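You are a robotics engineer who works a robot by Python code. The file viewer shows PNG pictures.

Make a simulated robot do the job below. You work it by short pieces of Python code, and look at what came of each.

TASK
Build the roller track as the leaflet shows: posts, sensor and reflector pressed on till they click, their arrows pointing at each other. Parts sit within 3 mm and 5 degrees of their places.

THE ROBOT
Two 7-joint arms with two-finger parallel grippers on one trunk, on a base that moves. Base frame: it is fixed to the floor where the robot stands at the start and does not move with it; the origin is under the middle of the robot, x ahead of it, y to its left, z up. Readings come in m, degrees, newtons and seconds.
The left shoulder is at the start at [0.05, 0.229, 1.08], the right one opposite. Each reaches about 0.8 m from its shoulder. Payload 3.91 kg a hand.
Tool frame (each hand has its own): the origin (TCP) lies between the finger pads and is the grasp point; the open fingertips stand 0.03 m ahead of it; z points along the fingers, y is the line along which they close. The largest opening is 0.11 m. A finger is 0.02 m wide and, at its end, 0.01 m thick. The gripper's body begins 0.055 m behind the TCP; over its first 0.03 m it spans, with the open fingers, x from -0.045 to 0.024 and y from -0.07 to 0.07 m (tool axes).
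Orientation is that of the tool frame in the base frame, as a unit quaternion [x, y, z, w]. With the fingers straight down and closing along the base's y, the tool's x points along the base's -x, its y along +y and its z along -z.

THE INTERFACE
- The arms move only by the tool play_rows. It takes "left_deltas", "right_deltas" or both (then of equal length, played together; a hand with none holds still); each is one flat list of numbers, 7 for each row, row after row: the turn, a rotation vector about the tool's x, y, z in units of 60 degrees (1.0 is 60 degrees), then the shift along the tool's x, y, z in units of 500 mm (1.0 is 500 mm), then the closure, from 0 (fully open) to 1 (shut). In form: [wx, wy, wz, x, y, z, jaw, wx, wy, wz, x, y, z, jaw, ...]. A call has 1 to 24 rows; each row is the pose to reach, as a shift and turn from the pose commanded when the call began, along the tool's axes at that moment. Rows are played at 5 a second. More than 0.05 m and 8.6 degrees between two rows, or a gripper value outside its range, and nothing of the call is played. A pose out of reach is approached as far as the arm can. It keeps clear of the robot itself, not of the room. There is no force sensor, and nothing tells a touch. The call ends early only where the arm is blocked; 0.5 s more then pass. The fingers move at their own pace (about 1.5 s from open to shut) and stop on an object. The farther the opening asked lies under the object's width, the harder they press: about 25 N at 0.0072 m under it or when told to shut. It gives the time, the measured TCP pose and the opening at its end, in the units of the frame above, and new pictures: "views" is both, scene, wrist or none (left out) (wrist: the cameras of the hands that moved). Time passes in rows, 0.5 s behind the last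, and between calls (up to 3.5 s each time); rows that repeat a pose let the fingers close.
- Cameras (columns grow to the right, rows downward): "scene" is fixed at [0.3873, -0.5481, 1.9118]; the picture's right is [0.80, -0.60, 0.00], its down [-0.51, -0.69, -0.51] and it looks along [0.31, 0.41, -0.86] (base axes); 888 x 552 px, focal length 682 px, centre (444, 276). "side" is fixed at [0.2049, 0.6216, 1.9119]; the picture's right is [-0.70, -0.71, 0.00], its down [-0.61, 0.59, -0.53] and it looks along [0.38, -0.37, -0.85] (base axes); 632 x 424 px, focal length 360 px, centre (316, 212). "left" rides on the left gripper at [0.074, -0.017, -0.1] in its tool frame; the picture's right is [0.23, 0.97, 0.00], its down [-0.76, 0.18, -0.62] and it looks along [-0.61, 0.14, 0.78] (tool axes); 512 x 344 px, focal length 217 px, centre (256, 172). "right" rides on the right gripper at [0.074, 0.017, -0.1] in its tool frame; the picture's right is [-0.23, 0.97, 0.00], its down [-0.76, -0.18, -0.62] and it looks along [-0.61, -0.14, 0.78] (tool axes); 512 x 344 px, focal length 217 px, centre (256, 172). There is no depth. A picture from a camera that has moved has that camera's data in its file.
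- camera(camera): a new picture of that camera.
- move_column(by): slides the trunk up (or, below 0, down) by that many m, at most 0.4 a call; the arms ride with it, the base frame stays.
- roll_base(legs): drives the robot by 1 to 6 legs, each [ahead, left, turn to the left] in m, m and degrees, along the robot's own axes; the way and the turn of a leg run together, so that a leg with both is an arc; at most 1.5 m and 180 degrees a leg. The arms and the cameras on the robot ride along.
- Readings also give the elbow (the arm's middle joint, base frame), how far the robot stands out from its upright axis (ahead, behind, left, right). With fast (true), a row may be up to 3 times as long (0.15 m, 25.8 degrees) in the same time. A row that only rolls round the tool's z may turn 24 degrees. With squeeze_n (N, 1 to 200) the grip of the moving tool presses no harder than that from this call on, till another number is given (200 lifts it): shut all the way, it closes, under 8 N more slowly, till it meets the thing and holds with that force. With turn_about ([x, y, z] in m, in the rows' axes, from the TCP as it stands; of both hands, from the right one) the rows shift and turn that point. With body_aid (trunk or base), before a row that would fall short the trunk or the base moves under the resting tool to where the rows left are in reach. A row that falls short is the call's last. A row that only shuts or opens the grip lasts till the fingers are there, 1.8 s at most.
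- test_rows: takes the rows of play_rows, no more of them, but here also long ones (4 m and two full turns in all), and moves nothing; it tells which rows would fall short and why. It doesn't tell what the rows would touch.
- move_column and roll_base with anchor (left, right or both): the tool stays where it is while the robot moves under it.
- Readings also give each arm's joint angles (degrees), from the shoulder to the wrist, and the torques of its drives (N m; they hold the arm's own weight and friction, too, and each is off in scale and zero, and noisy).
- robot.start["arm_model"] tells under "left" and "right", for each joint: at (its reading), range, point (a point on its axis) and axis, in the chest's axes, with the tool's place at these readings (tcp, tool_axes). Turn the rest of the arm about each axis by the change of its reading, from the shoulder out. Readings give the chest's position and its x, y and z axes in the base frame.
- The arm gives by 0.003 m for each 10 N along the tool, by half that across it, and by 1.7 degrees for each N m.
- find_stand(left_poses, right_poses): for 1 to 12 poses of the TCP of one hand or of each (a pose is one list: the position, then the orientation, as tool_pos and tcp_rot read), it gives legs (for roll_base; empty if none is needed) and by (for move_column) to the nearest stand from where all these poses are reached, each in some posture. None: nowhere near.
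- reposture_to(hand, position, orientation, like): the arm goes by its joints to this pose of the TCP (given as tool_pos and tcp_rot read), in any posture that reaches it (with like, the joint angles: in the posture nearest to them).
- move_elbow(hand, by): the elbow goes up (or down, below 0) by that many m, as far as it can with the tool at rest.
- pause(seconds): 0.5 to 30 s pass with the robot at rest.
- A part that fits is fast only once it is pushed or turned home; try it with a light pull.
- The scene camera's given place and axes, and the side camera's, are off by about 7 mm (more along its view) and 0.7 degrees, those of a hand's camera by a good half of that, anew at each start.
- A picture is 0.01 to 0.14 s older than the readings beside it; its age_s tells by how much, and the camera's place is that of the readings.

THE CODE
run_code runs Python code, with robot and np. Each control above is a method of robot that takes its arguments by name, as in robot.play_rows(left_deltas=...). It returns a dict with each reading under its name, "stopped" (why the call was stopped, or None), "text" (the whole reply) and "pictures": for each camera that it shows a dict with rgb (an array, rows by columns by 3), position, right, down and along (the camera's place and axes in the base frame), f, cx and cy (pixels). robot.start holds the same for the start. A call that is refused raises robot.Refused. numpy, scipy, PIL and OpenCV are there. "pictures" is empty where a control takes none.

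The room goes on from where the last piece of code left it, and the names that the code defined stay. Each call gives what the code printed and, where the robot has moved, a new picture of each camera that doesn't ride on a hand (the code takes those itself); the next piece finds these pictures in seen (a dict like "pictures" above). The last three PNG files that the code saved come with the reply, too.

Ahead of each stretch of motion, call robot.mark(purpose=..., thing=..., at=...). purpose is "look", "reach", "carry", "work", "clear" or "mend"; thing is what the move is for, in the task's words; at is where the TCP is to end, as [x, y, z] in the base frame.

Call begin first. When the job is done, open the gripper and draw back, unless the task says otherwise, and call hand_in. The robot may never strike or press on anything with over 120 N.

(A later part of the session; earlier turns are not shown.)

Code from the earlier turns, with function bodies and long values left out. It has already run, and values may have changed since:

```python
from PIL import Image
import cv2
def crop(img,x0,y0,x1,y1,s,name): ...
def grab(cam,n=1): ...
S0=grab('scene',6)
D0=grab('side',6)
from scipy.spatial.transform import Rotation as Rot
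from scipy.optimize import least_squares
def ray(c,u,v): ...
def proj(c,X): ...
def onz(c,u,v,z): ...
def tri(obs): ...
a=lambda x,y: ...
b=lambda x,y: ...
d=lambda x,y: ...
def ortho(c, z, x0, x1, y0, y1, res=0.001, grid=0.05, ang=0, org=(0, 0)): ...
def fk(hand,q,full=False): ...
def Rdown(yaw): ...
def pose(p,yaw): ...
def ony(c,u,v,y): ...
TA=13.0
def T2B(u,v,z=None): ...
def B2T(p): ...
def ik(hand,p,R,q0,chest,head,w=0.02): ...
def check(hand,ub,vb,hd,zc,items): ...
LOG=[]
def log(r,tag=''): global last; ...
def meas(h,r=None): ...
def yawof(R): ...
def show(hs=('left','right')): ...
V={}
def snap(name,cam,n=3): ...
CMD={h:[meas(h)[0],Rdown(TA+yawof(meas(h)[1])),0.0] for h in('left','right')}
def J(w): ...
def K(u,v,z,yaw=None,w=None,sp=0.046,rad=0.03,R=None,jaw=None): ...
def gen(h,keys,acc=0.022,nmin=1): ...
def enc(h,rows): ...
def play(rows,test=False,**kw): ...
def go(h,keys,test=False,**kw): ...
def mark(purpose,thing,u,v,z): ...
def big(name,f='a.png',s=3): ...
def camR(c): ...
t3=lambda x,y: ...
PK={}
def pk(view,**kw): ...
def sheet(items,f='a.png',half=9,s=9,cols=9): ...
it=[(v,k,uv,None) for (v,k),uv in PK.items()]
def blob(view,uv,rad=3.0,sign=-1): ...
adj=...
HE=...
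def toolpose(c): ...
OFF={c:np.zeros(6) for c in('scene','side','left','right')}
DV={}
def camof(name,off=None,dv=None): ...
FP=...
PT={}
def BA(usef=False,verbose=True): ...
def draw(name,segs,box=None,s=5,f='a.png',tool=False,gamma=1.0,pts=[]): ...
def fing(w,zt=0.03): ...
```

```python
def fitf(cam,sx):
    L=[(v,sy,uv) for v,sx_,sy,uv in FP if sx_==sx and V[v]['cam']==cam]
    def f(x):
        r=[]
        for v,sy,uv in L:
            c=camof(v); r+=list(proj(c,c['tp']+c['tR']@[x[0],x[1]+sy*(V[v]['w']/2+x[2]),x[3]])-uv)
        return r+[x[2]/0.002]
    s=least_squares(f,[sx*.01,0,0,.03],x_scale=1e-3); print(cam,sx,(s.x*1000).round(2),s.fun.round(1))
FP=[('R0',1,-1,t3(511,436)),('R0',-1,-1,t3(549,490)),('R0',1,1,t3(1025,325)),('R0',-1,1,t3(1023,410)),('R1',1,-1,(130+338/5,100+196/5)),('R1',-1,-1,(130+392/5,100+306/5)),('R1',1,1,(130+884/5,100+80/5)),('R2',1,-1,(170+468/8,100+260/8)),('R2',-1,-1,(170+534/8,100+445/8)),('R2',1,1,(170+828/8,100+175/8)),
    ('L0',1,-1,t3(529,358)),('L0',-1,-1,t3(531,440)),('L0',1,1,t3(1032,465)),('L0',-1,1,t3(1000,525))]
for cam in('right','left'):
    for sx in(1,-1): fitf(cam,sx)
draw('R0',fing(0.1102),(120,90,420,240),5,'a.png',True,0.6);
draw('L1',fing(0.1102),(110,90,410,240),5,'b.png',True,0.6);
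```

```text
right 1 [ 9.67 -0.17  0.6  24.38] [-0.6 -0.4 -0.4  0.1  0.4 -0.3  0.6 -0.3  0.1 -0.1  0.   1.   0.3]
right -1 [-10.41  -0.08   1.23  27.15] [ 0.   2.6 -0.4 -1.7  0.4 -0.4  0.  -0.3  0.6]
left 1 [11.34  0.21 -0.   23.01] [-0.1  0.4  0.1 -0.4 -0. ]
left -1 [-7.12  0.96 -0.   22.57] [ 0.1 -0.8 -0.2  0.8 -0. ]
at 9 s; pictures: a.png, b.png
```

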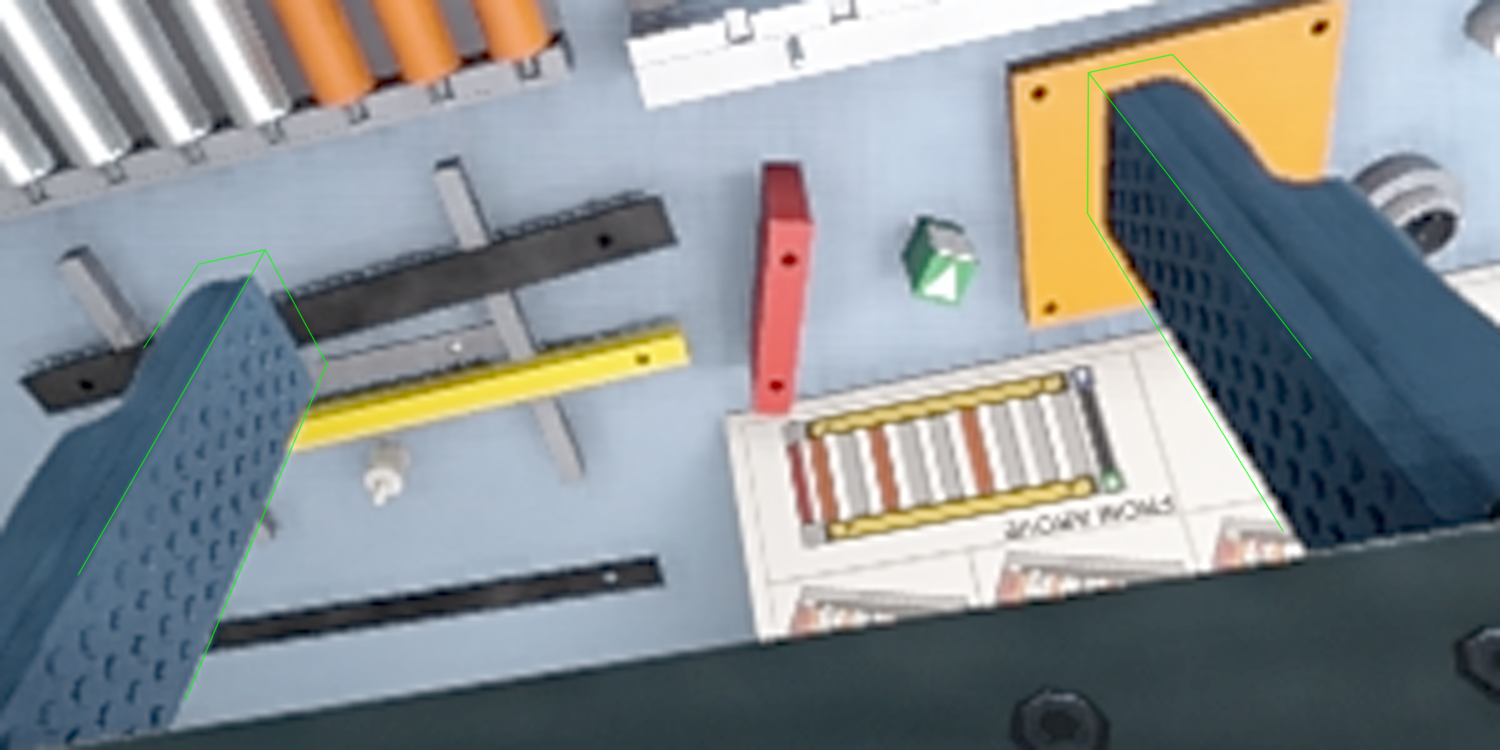

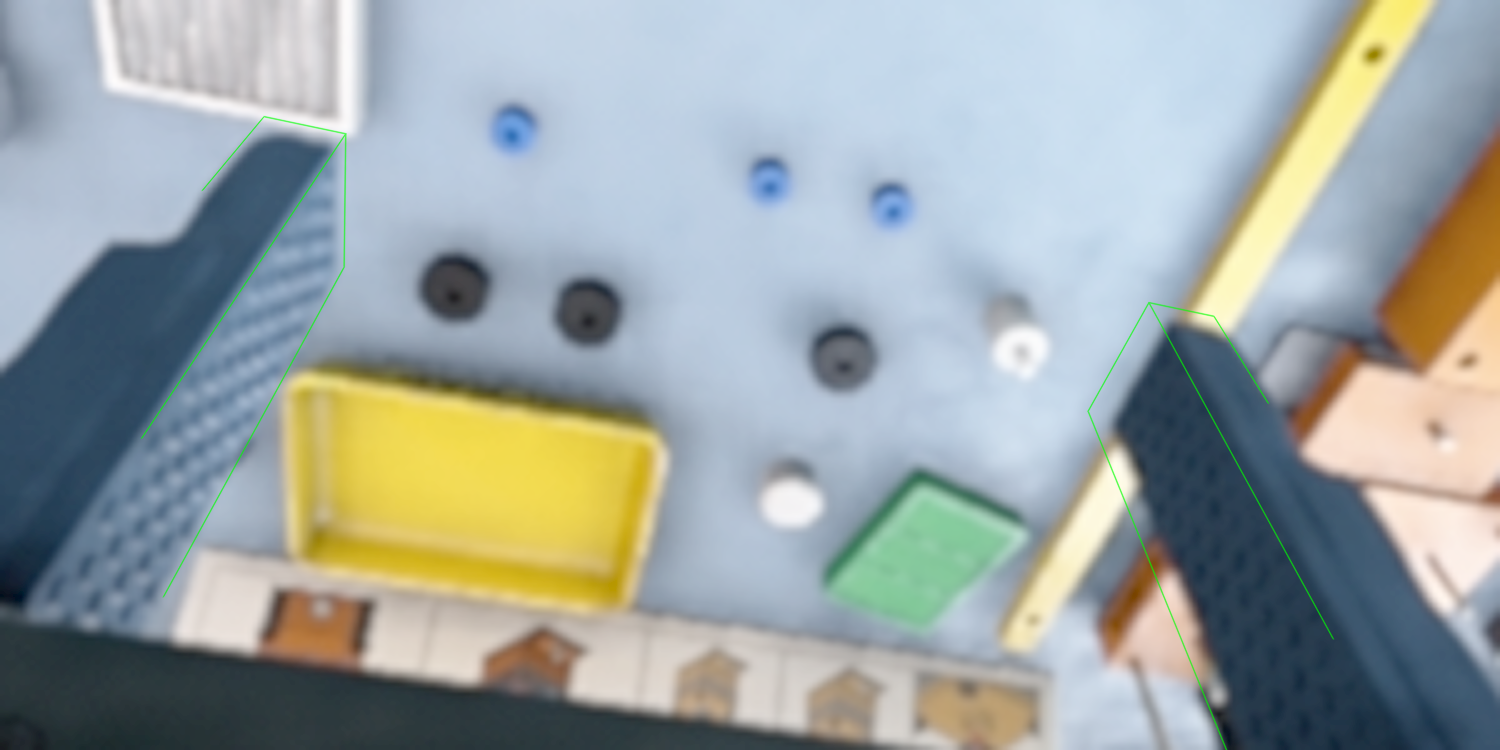

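```python
from scipy.ndimage import map_coordinates, gaussian_filter
def TB(P):
    P=np.asarray(P,float); c,s=np.cos(np.radians(TA)),np.sin(np.radians(TA)); o=P.copy()
    o[...,0]=c*P[...,0]-s*P[...,1]; o[...,1]=s*P[...,0]+c*P[...,1]; return o
def loc(u,v,yaw,P):   # local (a along u, b along v, z) -> base
    P=np.asarray(P,float); c,s=np.cos(np.radians(yaw)),np.sin(np.radians(yaw)); o=P.copy()
    o[...,0]=u+c*P[...,0]-s*P[...,1]; o[...,1]=v+s*P[...,0]+c*P[...,1]; return TB(o)
def hidden(name,uv):
    c=V[name]; H_,W_=c['rgb'].shape[:2]
    bad=(uv[:,0]<3)|(uv[:,1]<3)|(uv[:,0]>W_-3)|(uv[:,1]>H_-3)
    if c['cam'] in HE:
        if 'mask' not in c:
            cc=camof(name); m=np.zeros((H_,W_),np.uint8); w=c['w']
            for sy in(-1,1):
                pts=np.array([[x,sy*(w/2+y),z] for x in(-.011,.011) for y,z in[(0,.026),(.011,.026),(.016,.008),(.022,-.055),(0,-.055)]])
                cv2.fillConvexPoly(m,cv2.convexHull(np.round(proj(cc,cc['tp']+pts@cc['tR'].T)).astype(np.int32)),1)
            poly=[(0,344),(28,312),(60,258),(76,246),(440,190),(484,205),(512,262),(512,344)] if c['cam']=='right' else [(0,344),(18,250),(70,195),(90,208),(436,254),(485,325),(512,344)]
            cv2.fillPoly(m,[np.array(poly,np.int32)],1); c['mask']=cv2.dilate(m,np.ones((5,5),np.uint8))
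        bad|=c['mask'][np.clip(uv[:,1],0,H_-1).astype(int),np.clip(uv[:,0],0,W_-1).astype(int)]>0
    for poly in c.get('occ',[]):
        bad|=np.array([cv2.pointPolygonTest(np.float32(poly),(float(x),float(y)),False)>=0 for x,y in uv])
    return bad
def edgemeas(name,c,segs,srch,thr=6,step=2.0):
    img=V[name].setdefault('g',gaussian_filter(V[name]['rgb'].astype(float),(0.6,0.6,0)))
    out=[]
    for i,sg in enumerate(segs):
        A,B=np.array(sg[0]),np.array(sg[1])
        if min((A-c['position'])@c['along'],(B-c['position'])@c['along'])<0.02: continue
        pa,pb=proj(c,A),proj(c,B); Ln=np.linalg.norm(pb-pa)
        if Ln<1: continue
        n=int(np.clip(Ln/step,2,40)); ts=(np.arange(n)+.5)/n
        uv=proj(c,A+np.outer(ts,B-A)); dr=(pb-pa)/Ln; nr=np.array([-dr[1],dr[0]])
        ok=~hidden(name,uv); ss=np.arange(-srch-.5,srch+.51,0.25)
        for t,q in zip(ts[ok],uv[ok]):
            pp=q[None,None]+ss[:,None,None]*nr+np.array([-.7,0,.7])[None,:,None]*dr
            pr=np.stack([map_coordinates(img[...,ch],[pp[...,1]-.5,pp[...,0]-.5],order=1,mode='nearest').mean(1) for ch in range(3)],1)
            g=np.linalg.norm(pr[4:]-pr[:-4],axis=1)/np.sqrt(3); s2=ss[2:-2]
            k=g.argmax()
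            if k==0 or k==len(g)-1 or g[k]<thr: continue
            lo,hi=max(k-4,0),min(k+5,len(g)); wv=np.clip(g[lo:hi]-0.6*g[k],0,None)
            out.append((i,t,q+nr*(wv@s2[lo:hi])/wv.sum(),nr))
    return out
def fite(model,x0,views,prior=None,srch=(4,2.5,1.5),thr=6,quiet=False):
    x=np.array(x0,float); C={v:camof(v) for v in views}; x00=x.copy()
    prior=np.full(len(x),1.0) if prior is None else np.array(prior,float)
    for sr in srch:
        Ms={}
        for v in views:
            m=edgemeas(v,C[v],model(x,C[v],v),sr,thr)
            if m: Ms[v]=[np.array(z) for z in zip(*m)]
        def f(x,split=False):
            r={}
            for v,(I,T_,Q,N) in Ms.items():
                sg=np.array(model(x,C[v],v)); X=sg[I,0]+T_[:,None]*(sg[I,1]-sg[I,0])
                r[v]=((proj(C[v],X)-Q)*N).sum(1)
            return r if split else np.r_[np.concatenate(list(r.values()))/0.5,(x-x00)/prior]
        x=least_squares(f,x,x_scale=np.minimum(prior,0.01),loss='cauchy').x
    if not quiet: print({v:(len(r),round(float(np.median(np.abs(r))),2)) for v,r in f(x,True).items()})
    return x
def cyl_sil(A,B,r,c):
    ax=(B-A)/np.linalg.norm(B-A); w=c['position']-A; w=w-ax*(w@ax); D=np.linalg.norm(w); e1=w/D; e2=np.cross(ax,e1); ca=min(r/D,.999); sa=np.sqrt(1-ca*ca)
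    return [[A+r*(ca*e1+s*sa*e2),B+r*(ca*e1+s*sa*e2)] for s in(-1,1)]
def rackm(x,c,v,idx=range(3)):
    u,vv,yaw,z,r,pitch=x; o=[]
    for i in idx: o+=cyl_sil(loc(u,vv,yaw,[-.048,-i*pitch,z]),loc(u,vv,yaw,[.048,-i*pitch,z]),r,c)
    return o
xr=fite(rackm,[0.668,-0.322,0.5,0.806,0.0112,0.0378],['R0','R1','R2','S0'],prior=[1e-4,.01,2,.01,.002,.002]); print(xr)
ims=[draw(v,rackm(xr,camof(v),v,range(9)),bx,s,None) for v,bx,s in[('R2',(190,0,512,170),4),('R1',(130,50,452,220),4)]]
Image.fromarray(np.vstack(ims)).save('a.png')
Image.fromarray(np.vstack([ortho(camof(v),xr[3],0.58,0.76,-0.66,-0.26,0.0004,0.02,ang=TA) for v in['R0','R2','S0']])).save('b.png')
```

```text
{'R0': (165, 0.18), 'R1': (180, 0.14), 'R2': (217, 0.34), 'S0': (152, 0.52)}
[ 0.668  -0.3218  0.9132  0.8076  0.0111  0.0379]
at 9 s; pictures: a.png, b.png
```

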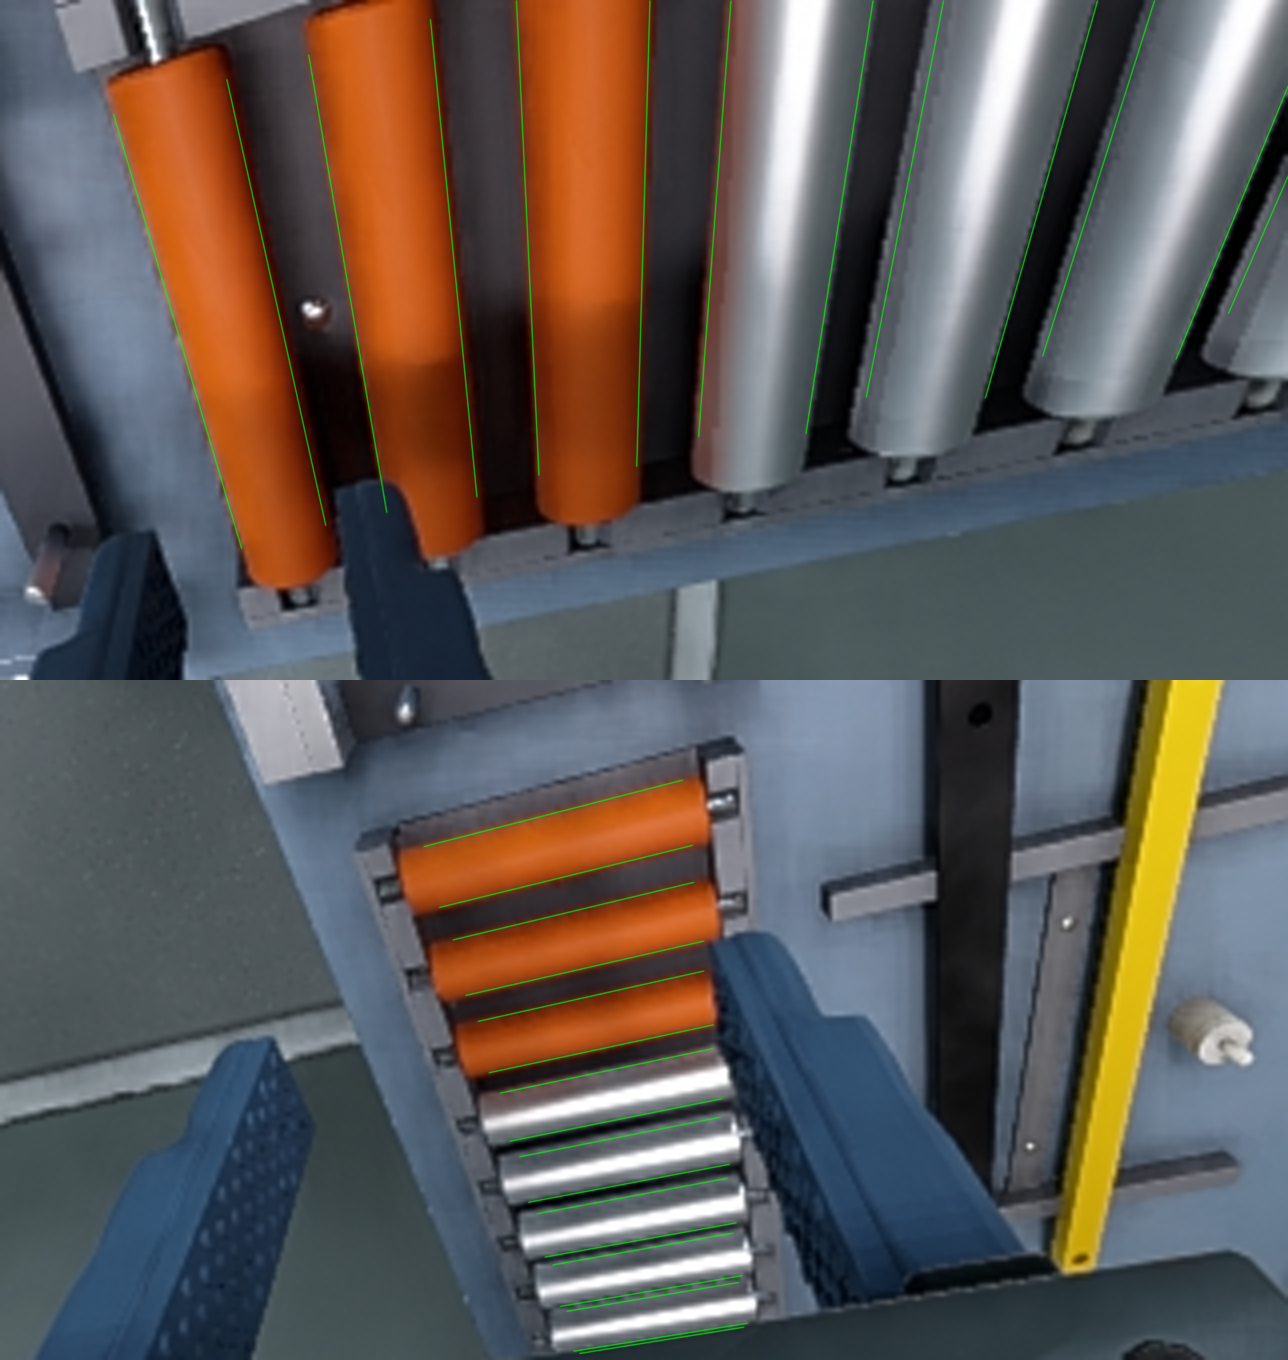

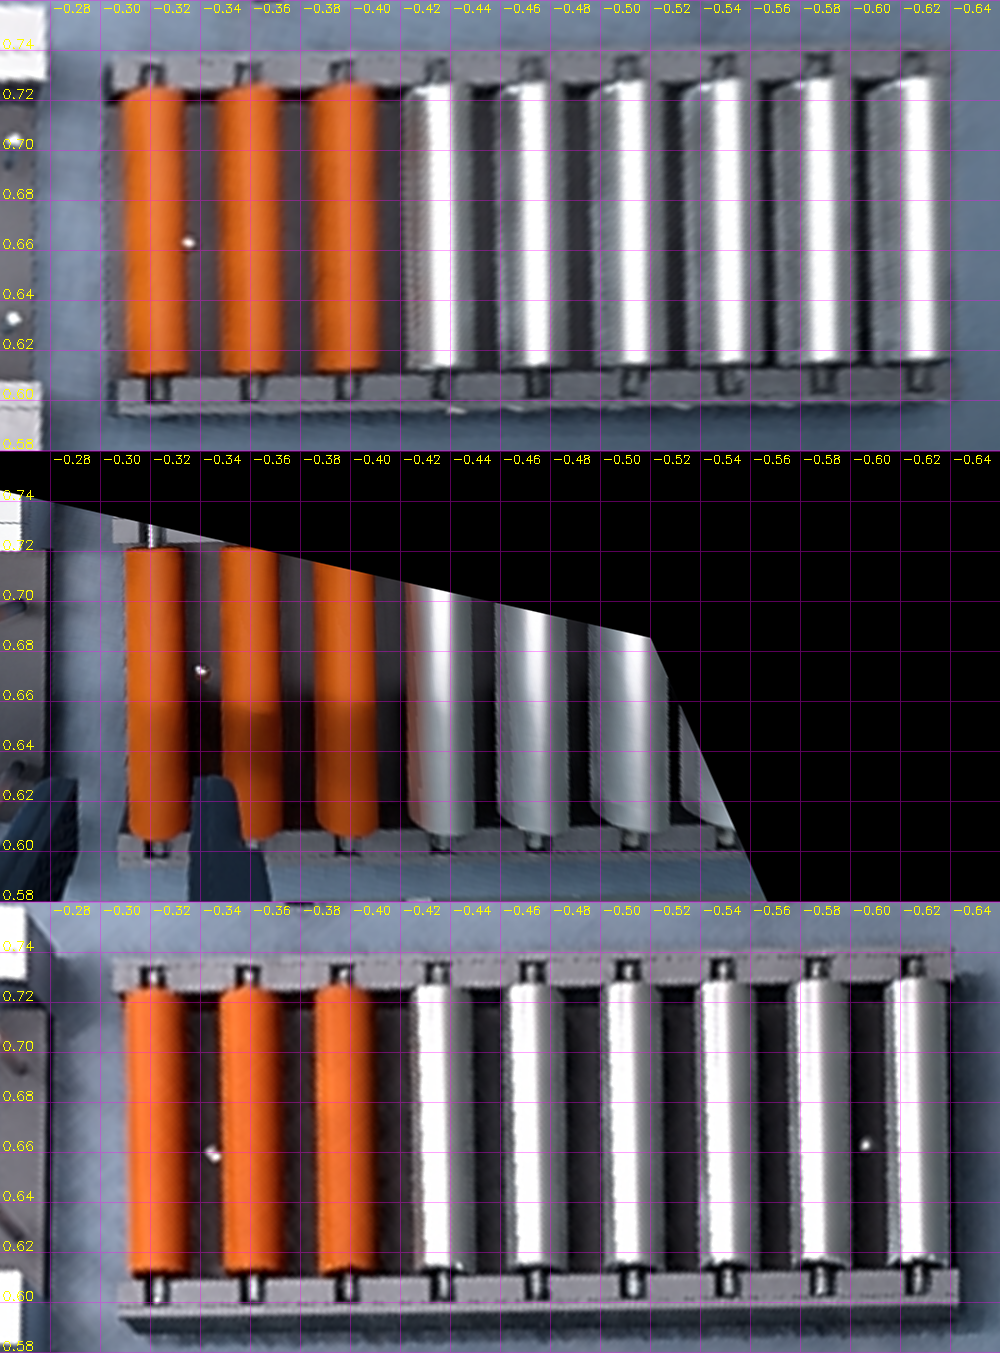

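```python
def straight(name,p0,p1,srch=3):
    img=gaussian_filter(V[name]['rgb'].astype(float),(0.7,0.7,0)); p0=np.array(p0,float);p1=np.array(p1,float)
    dr=(p1-p0)/np.linalg.norm(p1-p0); nr=np.array([-dr[1],dr[0]]); ss=np.arange(-srch,srch+.01,.25); o=[]
    ts=np.linspace(0,1,14)
    for t in ts:
        q=p0+t*(p1-p0); pp=q[None,None]+ss[:,None,None]*nr+np.linspace(-3,3,7)[None,:,None]*dr
        pr=np.stack([map_coordinates(img[...,ch],[pp[...,1]-.5,pp[...,0]-.5],order=1,mode='nearest').mean(1) for ch in range(3)],1)
        g=np.linalg.norm(pr[4:]-pr[:-4],axis=1); k=g.argmax(); wv=np.clip(g-0.6*g[k],0,None); o.append(wv@ss[2:-2]/wv.sum())
    o=np.array(o); print(name,(o-np.polyval(np.polyfit(ts,o,1),ts)).round(2))
straight('L1',(245,4),(505,74)); straight('L0',(170,4),(505,92)); straight('R0',(5,65),(180,5)); straight('R1',(421,33),(395,185))
x9=fite(lambda x,c,v:rackm(x,c,v,range(9)),xr,['R0','R2','S0'],prior=[1e-4,.01,2,.01,.002,.002]); print(x9)
for i in range(7):
    x1=fite(lambda x,c,v:rackm(x,c,v,[i]),xr,['R2'],prior=[1e-4,.01,2,1e-5,.003,1e-6],quiet=True)
    x2=fite(lambda x,c,v:rackm(x,c,v,[i]),xr,['S0'],prior=[1e-4,.01,2,1e-5,.003,1e-6],quiet=True)
    print(i,x1[[1,2,4]],x2[[1,2,4]])
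```

```text
L1 [-0.35 -0.2   0.07  0.   -0.07  0.09 -0.08  0.43  0.69  0.83 -0.26 -0.67 -0.68  0.2 ]
L0 [-0.01  0.07 -0.01 -0.16  0.06  0.03  0.07  0.01  0.06 -0.21 -0.02  0.09  0.03 -0.02]
R0 [ 0.13 -0.07  0.1   0.14 -0.13  0.07 -0.15 -0.09 -0.56  0.12  0.3   0.1   0.    0.04]
R1 [-0.48 -0.3  -0.15  0.01  0.16 -0.15  0.39  0.46  0.44  0.31  0.29  0.5   0.35 -1.83]
{'R0': (447, 0.3), 'R2': (363, 0.21), 'S0': (284, 0.2)}
[ 0.668  -0.3222  0.8575  0.8045  0.0118  0.0381]
0 [-0.3217  0.8438  0.0108] [-0.3215  0.8695  0.0101]
1 [-0.322   1.1663  0.0114] [-0.3213  0.8494  0.0102]
2 [-0.3217  0.838   0.0115] [-0.3213  0.8975  0.0102]
3 [-0.3216  0.7941  0.0119] [-0.325   1.2979  0.0103]
4 [-0.3203  0.7979  0.012 ] [-0.3241  1.2577  0.0102]
5 [-0.321  0.711  0.012] [-0.3252  1.1641  0.0101]
6 [-0.3196  0.8723  0.0114] [-0.3253  1.2527  0.01  ]
at 9 s; pictures: none, as the robot has not moved
```

```python
def framem(x,c,v):
    u,vv,yaw,z,hl,hi,ho,s0,pitch,sw,se=x; o=[]
    for s in(-1,1):
        o.append([[s*ho,-hl+.003,z],[s*ho,hl-.003,z]])
        for e in(-1,1): o.append([[s*(hi+.003),e*hl,z],[s*(ho-.003),e*hl,z]])
        bs=[s0+(4-i)*pitch for i in range(9)]
        ed=[hl]+[b_+k*sw for b_ in bs for k in(1,-1)]+[-hl]
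        for i in range(10): o.append([[s*hi,ed[2*i]-.003,z],[s*hi,ed[2*i+1]+.003,z]])
        for b_ in bs:
            for k in(1,-1): o.append([[s*(hi+.002),b_+k*sw,z],[s*(se-.002),b_+k*sw,z]])
            o.append([[s*se,b_-sw+.002,z],[s*se,b_+sw-.002,z]])
    return loc(u,vv,yaw,np.array(o))
V['R0']['occ']=[]; 
xf0=[0.667,-0.070,-0.95,0.827,0.205,0.058,0.086,0.0,0.04,0.0045,0.068]
xf=fite(framem,xf0,['R0','R1','R2','S0','L0'],prior=[.005,.005,1,.003,.002,.002,.002,.003,.0003,.001,.002],srch=(2,1.5,1.25)); print(xf)
draw('R2',framem(xf,None,None),(0,0,230,230),6,'a.png'); draw('R0',framem(xf,None,None),(210,0,500,125),5,'b.png'); draw('R1',framem(xf,None,None),(150,0,350,90),7,'c.png');
```

```text
{'R0': (227, 0.13), 'R1': (72, 0.3), 'R2': (195, 0.15), 'S0': (329, 0.08), 'L0': (302, 0.22)}
[ 0.6663 -0.0703 -0.8467  0.828   0.2045  0.0575  0.086  -0.0015  0.0399  0.0033  0.0677]
at 9 s; pictures: a.png, b.png, c.png
```

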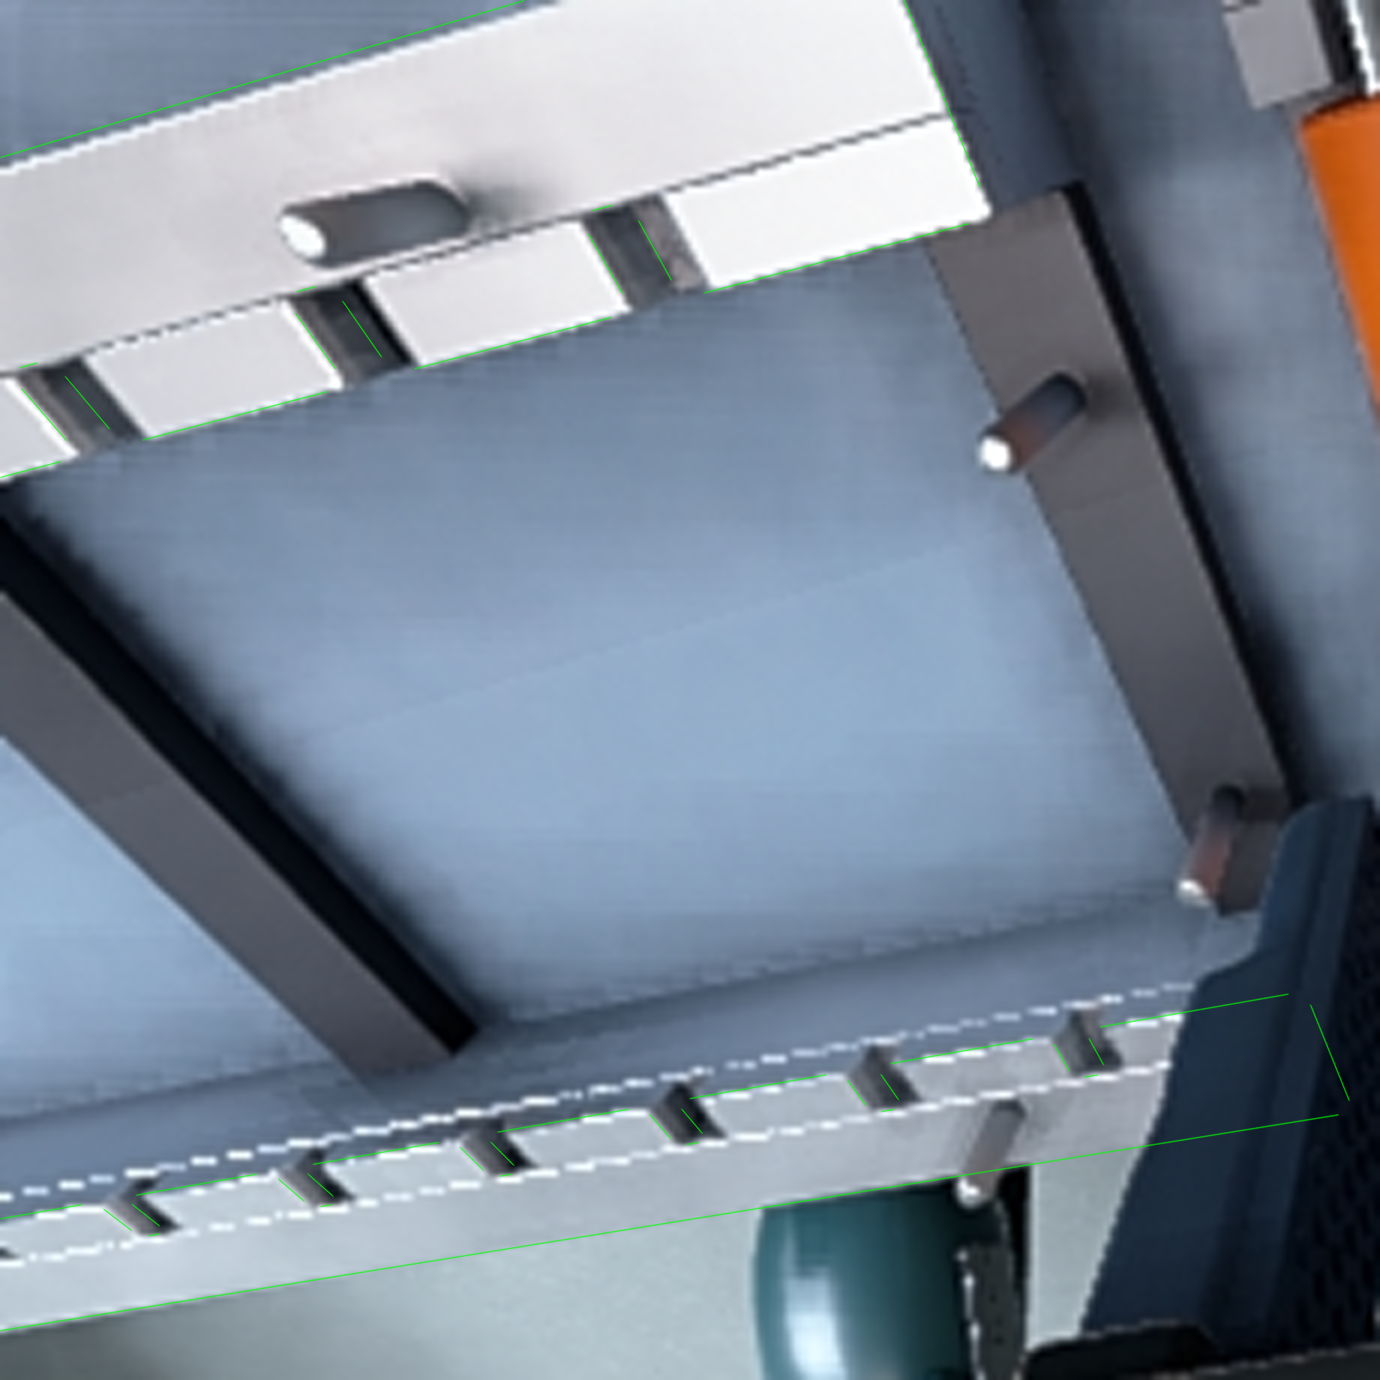

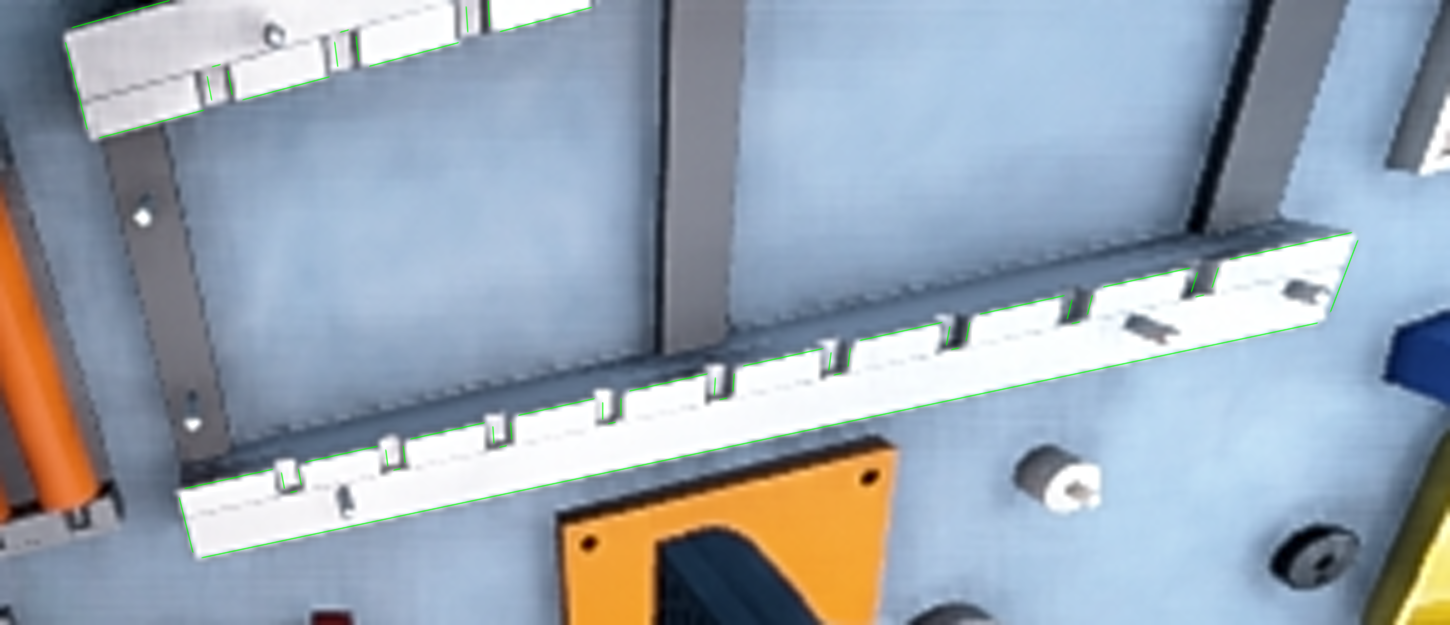

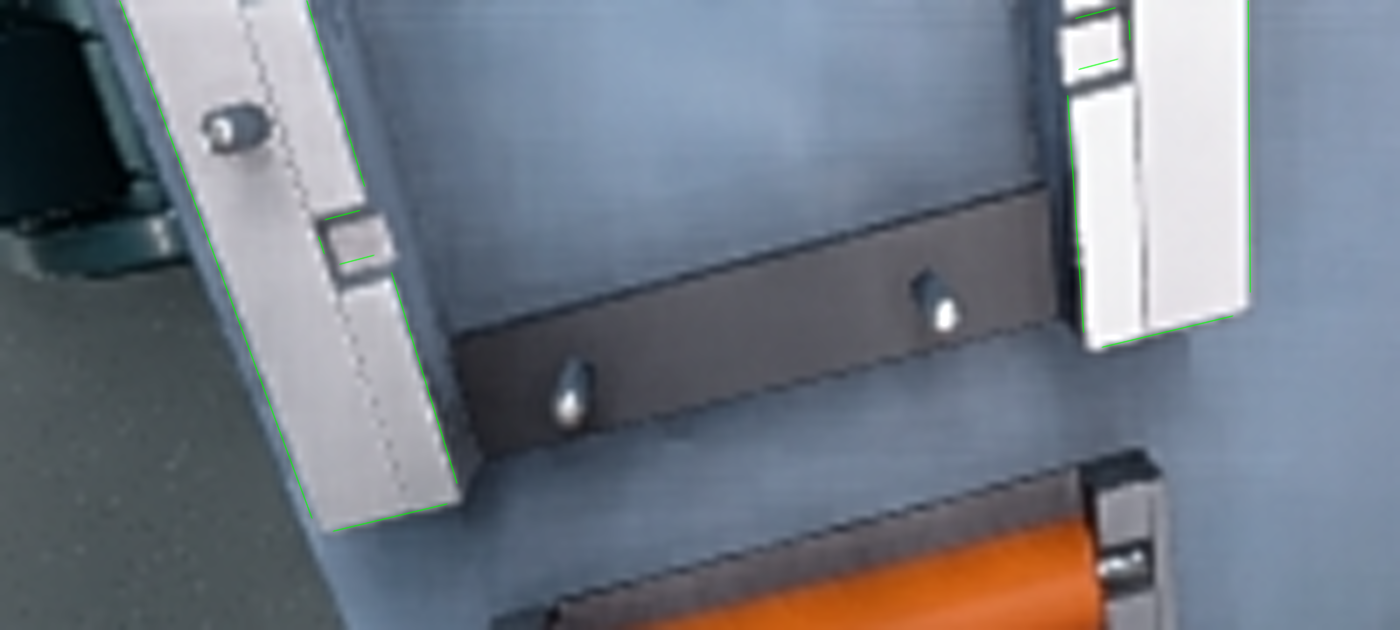

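```python
xf0=list(xf); xf0[7]=-0.0035; xf0[9]=0.0054
xf=fite(framem,xf0,['R0','R1','R2','S0'],prior=[.005,.005,1,.003,.002,.002,.002,.003,.0003,.001,.002],srch=(1.5,1.25,1.0)); print(xf)
for v in['R0','R1','R2','S0','L0']:
    print(v,fite(framem,xf,[v],prior=[.005,.005,1]+[1e-6]*8,srch=(2,1.25),quiet=True)[:3])
def Fo(name,z,a0,a1,b0,b1,res=0.0002,grid=0.01): return ortho(camof(name),z,a0,a1,b0,b1,res,grid,ang=TA+xf[2],org=T2B(xf[0],xf[1]))
Image.fromarray(np.vstack([Fo(v,xf[3],-.095,.095,-.215,-.06,0.00025) for v in['R2']]+[Fo('R1',xf[3],-.095,.095,-.215,-.06,0.00025)]).transpose(1,0,2)[::-1].transpose(1,0,2)[:,::-1]).save('a.png')
def rolm(x,c,v):
    u,vv,yaw,z,r,hl=x; o=cyl_sil(loc(u,vv,yaw,[-.048,0,z]),loc(u,vv,yaw,[.048,0,z]),r,c)
    return o
def circ(Cn,ax,r,n=24):
    ax=np.array(ax,float);ax/=np.linalg.norm(ax); e1=np.cross(ax,[0,0,1]) if abs(ax[2])<.9 else np.array([1.,0,0]); e1=e1-ax*(e1@ax); e1/=np.linalg.norm(e1); e2=np.cross(ax,e1); t=np.linspace(0,2*np.pi,n+1)
    return np.array(Cn)+r*(np.outer(np.cos(t),e1)+np.outer(np.sin(t),e2))
def rolwire(u,vv,yaw,z,r=0.012,hl=0.055):
    A,B=loc(u,vv,yaw,[-hl,0,z]),loc(u,vv,yaw,[hl,0,z]); A2,B2=loc(u,vv,yaw,[-hl-.011,0,z]),loc(u,vv,yaw,[hl+.011,0,z])
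    return [circ(A,B-A,r),circ(B,B-A,r),circ(A2,B-A,.0035),circ(B2,B-A,.0035)]
W_=rolwire(0.6665,-0.3218,0.87,0.8045)
Image.fromarray(np.hstack([draw('R2',W_,(200,0,300,170),6,None),draw('R1',W_,(210,30,330,200),6,None)])).save('b.png')
```

```text
{'R0': (227, 0.13), 'R1': (72, 0.23), 'R2': (204, 0.14), 'S0': (318, 0.07)}
[ 0.6663 -0.0709 -0.8281  0.828   0.2039  0.0575  0.086  -0.0026  0.0399  0.0051  0.0676]
R0 [ 0.6663 -0.0707 -0.8044]
R1 [ 0.6659 -0.0707 -0.7152]
R2 [ 0.6661 -0.071  -0.7688]
S0 [ 0.6664 -0.0709 -0.8183]
L0 [ 0.6664 -0.0683 -0.8919]
at 9 s; pictures: a.png, b.png
```

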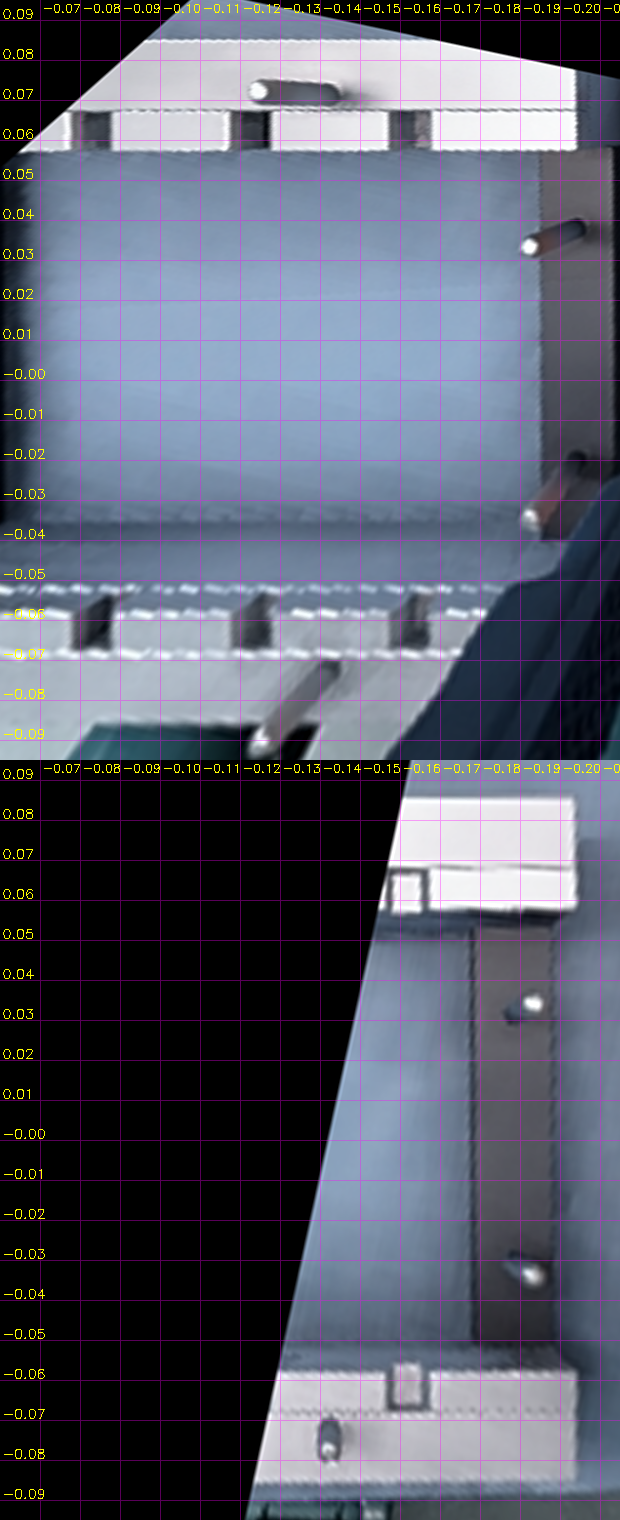

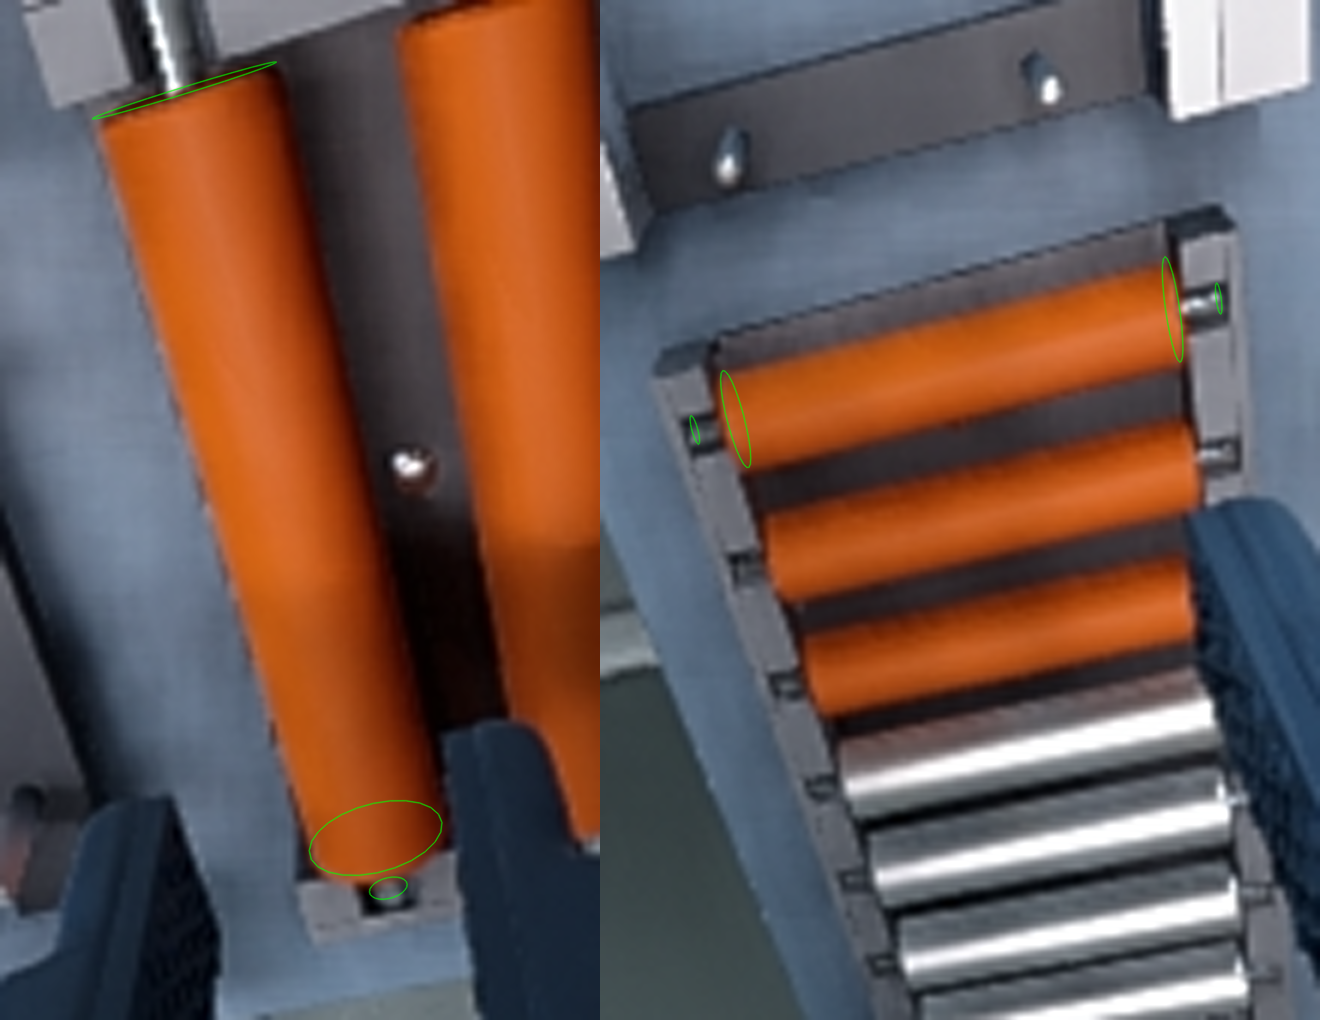

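```python
HIST={'left':[],'right':[]}
def fused(h):
    c=grab(h,1); c['cam']=h; c['tp'],c['tR']=meas(h); return toolpose(c)
def rec(h,apply=True,n=8):
    p,R=fused(h); HIST[h].append([CMD[h][0].copy(),CMD[h][1],p,R])
    Hs=HIST[h][-n:]; c0=CMD[h][0]
    def f(x):
        Rx=Rot.from_rotvec(x[3:]); r=[]
        for pc,Rc,pm,Rm in Hs: r+=list((Rx.apply(pc-c0)+c0+x[:3]-pm)/0.0006)+list((Rx*Rc*Rm.inv()).as_rotvec()/np.radians(0.1))
        return r
    x=least_squares(f,np.zeros(6),x_scale=1e-3).x
    print(' fused err mm',(B2T(p-CMD[h][0])*1000).round(1),'deg',B2T(np.degrees((R*CMD[h][1].inv()).as_rotvec())).round(2),'corr',(B2T(x[:3])*1000).round(1),np.degrees(B2T(x[3:])).round(2))
    if apply:
        Rx=Rot.from_rotvec(x[3:])
        for e in HIST[h]: e[0]=Rx.apply(e[0]-c0)+c0+x[:3]; e[1]=Rx*e[1]
        CMD[h][0]=c0+x[:3]; CMD[h][1]=Rx*CMD[h][1]
HIST['right'].append([T2B(0.655,-0.285,1.03),Rdown(TA-90),V['R1']['fp'],V['R1']['fR']])
HIST['right'].append([meas('right',LOG[0][1])[0],Rdown(TA-0.03),V['R0']['fp'],V['R0']['fR']])
rec('right')
def rackp(i):
    p=B2T(loc(0.6658,-0.3220,0.86,[0,-i*0.0380,0])); return p[0],p[1]
def slotp(i):
    p=B2T(loc(xf[0],xf[1],xf[2],[0,xf[7]+(5-i)*0.04,0])); return p[0],p[1]
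u,v=rackp(0); YR=-180+0.86; YF=-180+xf[2]
rows=gen('right',[K(u,v,0.86,YR,sp=0.035,rad=0.015),K(u,v,0.824,sp=0.015)])
play({'right':rows}); rec('right'); snap('R3','right')
big('R3')
```

```text
fused err mm [-0.   0.7 -0.2] deg [ 0.12  0.11 -0.27] corr [-0.1  0.6 -0.3] [ 0.06  0.08 -0.16]
r 5 rows t=10.1 T [ 0.6663 -0.3228  0.8236] yaw -179.22 err mm [ 0.5 -0.8 -0.4] deg [ 0.    0.   -0.08] w 0.0281
 fused err mm [ 0.3 -1.1 -0. ] deg [ 0.05  0.08 -0.14] corr [ 0.  -0.3 -0. ] [-0.01  0.01 -0.03]
at 10 s; pictures: scene, side, a.png
```

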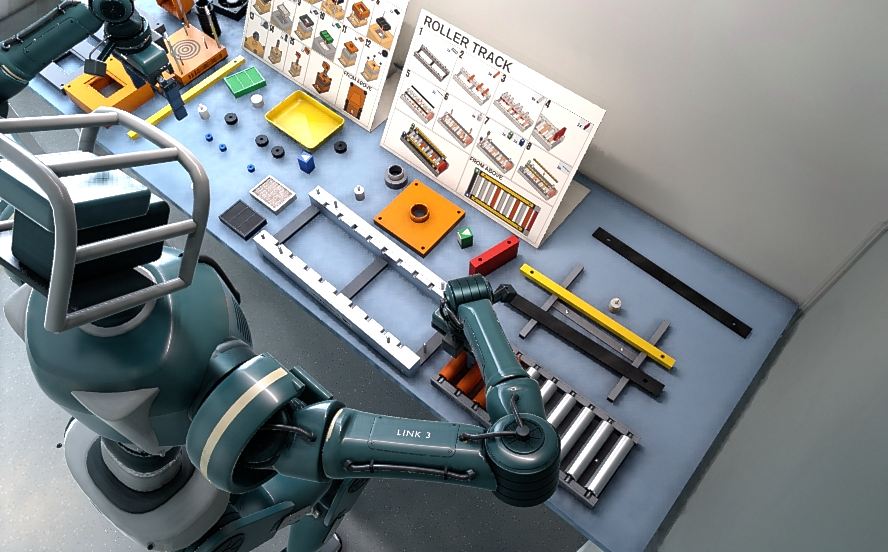

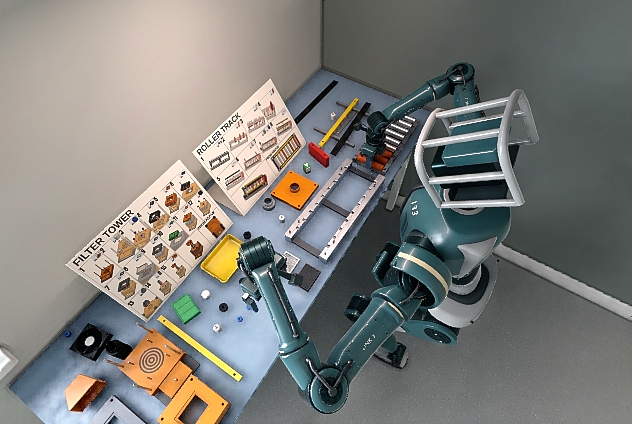

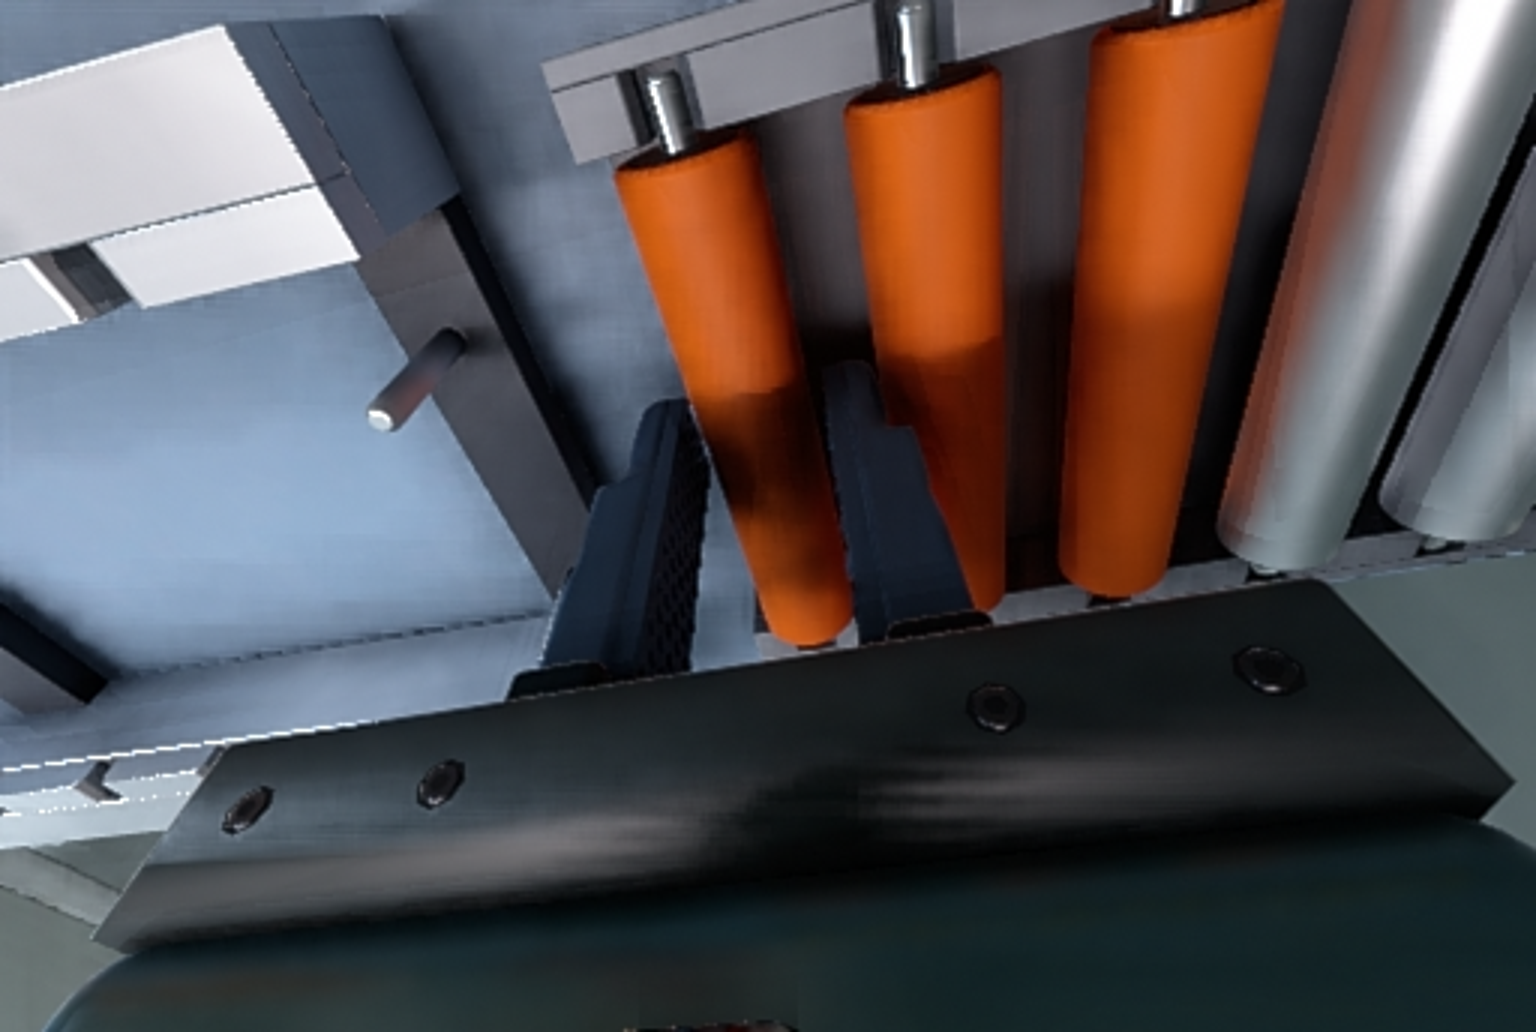

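```python
pk('R3',spF=t3(379,418),cFIR=t3(361,261),cFOR=t3(223,25))
BA(verbose=False)
xf=fite(framem,xf,['R0','R1','R2','R3','S0'],prior=[.005,.005,1,.003,.002,.002,.002,.003,.0003,.001,.002],srch=(2,1.25,1.0)); print(xf)
x9=fite(lambda x,c,v:rackm(x,c,v,range(5)),x9,['R0','R1','R2','R3'],prior=[1e-4,.01,2,.01,.002,.002]); print(x9)
W_=rolwire(0.6658,x9[1],x9[2],x9[3],x9[4],0.055)+rolwire(0.6664,x9[1]-x9[5],x9[2],x9[3],x9[4],0.055)
draw('R3',W_+list(framem(xf,None,None)),(0,0,400,280),4,'a.png');
print(B2T(camof('R3')['tp']))
```

```text
scene [6.5 5.6 4.4] [-0.22 -0.07  0.06] sd [3.5 2.8 4.3] [0.15 0.19 0.16]
side [2.1 3.6 0.7] [ 0.13 -0.16  0.48] sd [5.8 4.5 5.1] [0.2  0.31 0.16]
left [ 3.6 -2.8  1.4] [ 0.29  0.05 -0.  ] sd [2.1 1.7 2.8] [0.14 0.21 0.16]
right [-2.2  0.2 -0.1] [-0.18 -0.28 -0.07] sd [0.8 0.7 2.8] [0.12 0.15 0.17]
D0 rms 0.14 [] 
L0 rms 0.25 [('w1', [0.1, 0.7]), ('cFOL', [-0.7, -0.5])] [-0.1 -0.2  0. ]
L1 rms 0.15 [] [ 0.1  0.2 -0. ]
R0 rms 0.16 [] [ 0.1  0.  -0. ]
R1 rms 0.12 [] [-0.1  0.  -0.1]
R2 rms 0.12 [] [-0.2 -0.1  0. ]
R3 rms 0.10 [] [ 0.2 -0.   0.2]
S0 rms 0.14 [] 
{'R0': (230, 0.11), 'R1': (74, 0.23), 'R2': (206, 0.25), 'R3': (128, 0.21), 'S0': (319, 0.1)}
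[ 0.6663 -0.0705 -0.7865  0.8271  0.2043  0.0578  0.0862 -0.0024  0.04    0.0051  0.0679]
{'R0': (256, 0.37), 'R1': (278, 0.44), 'R2': (318, 0.31), 'R3': (247, 0.37)}
[ 0.668  -0.323   0.6679  0.8072  0.0118  0.0374]
[ 0.6662 -0.3231  0.8241]
at 10 s; pictures: a.png
```

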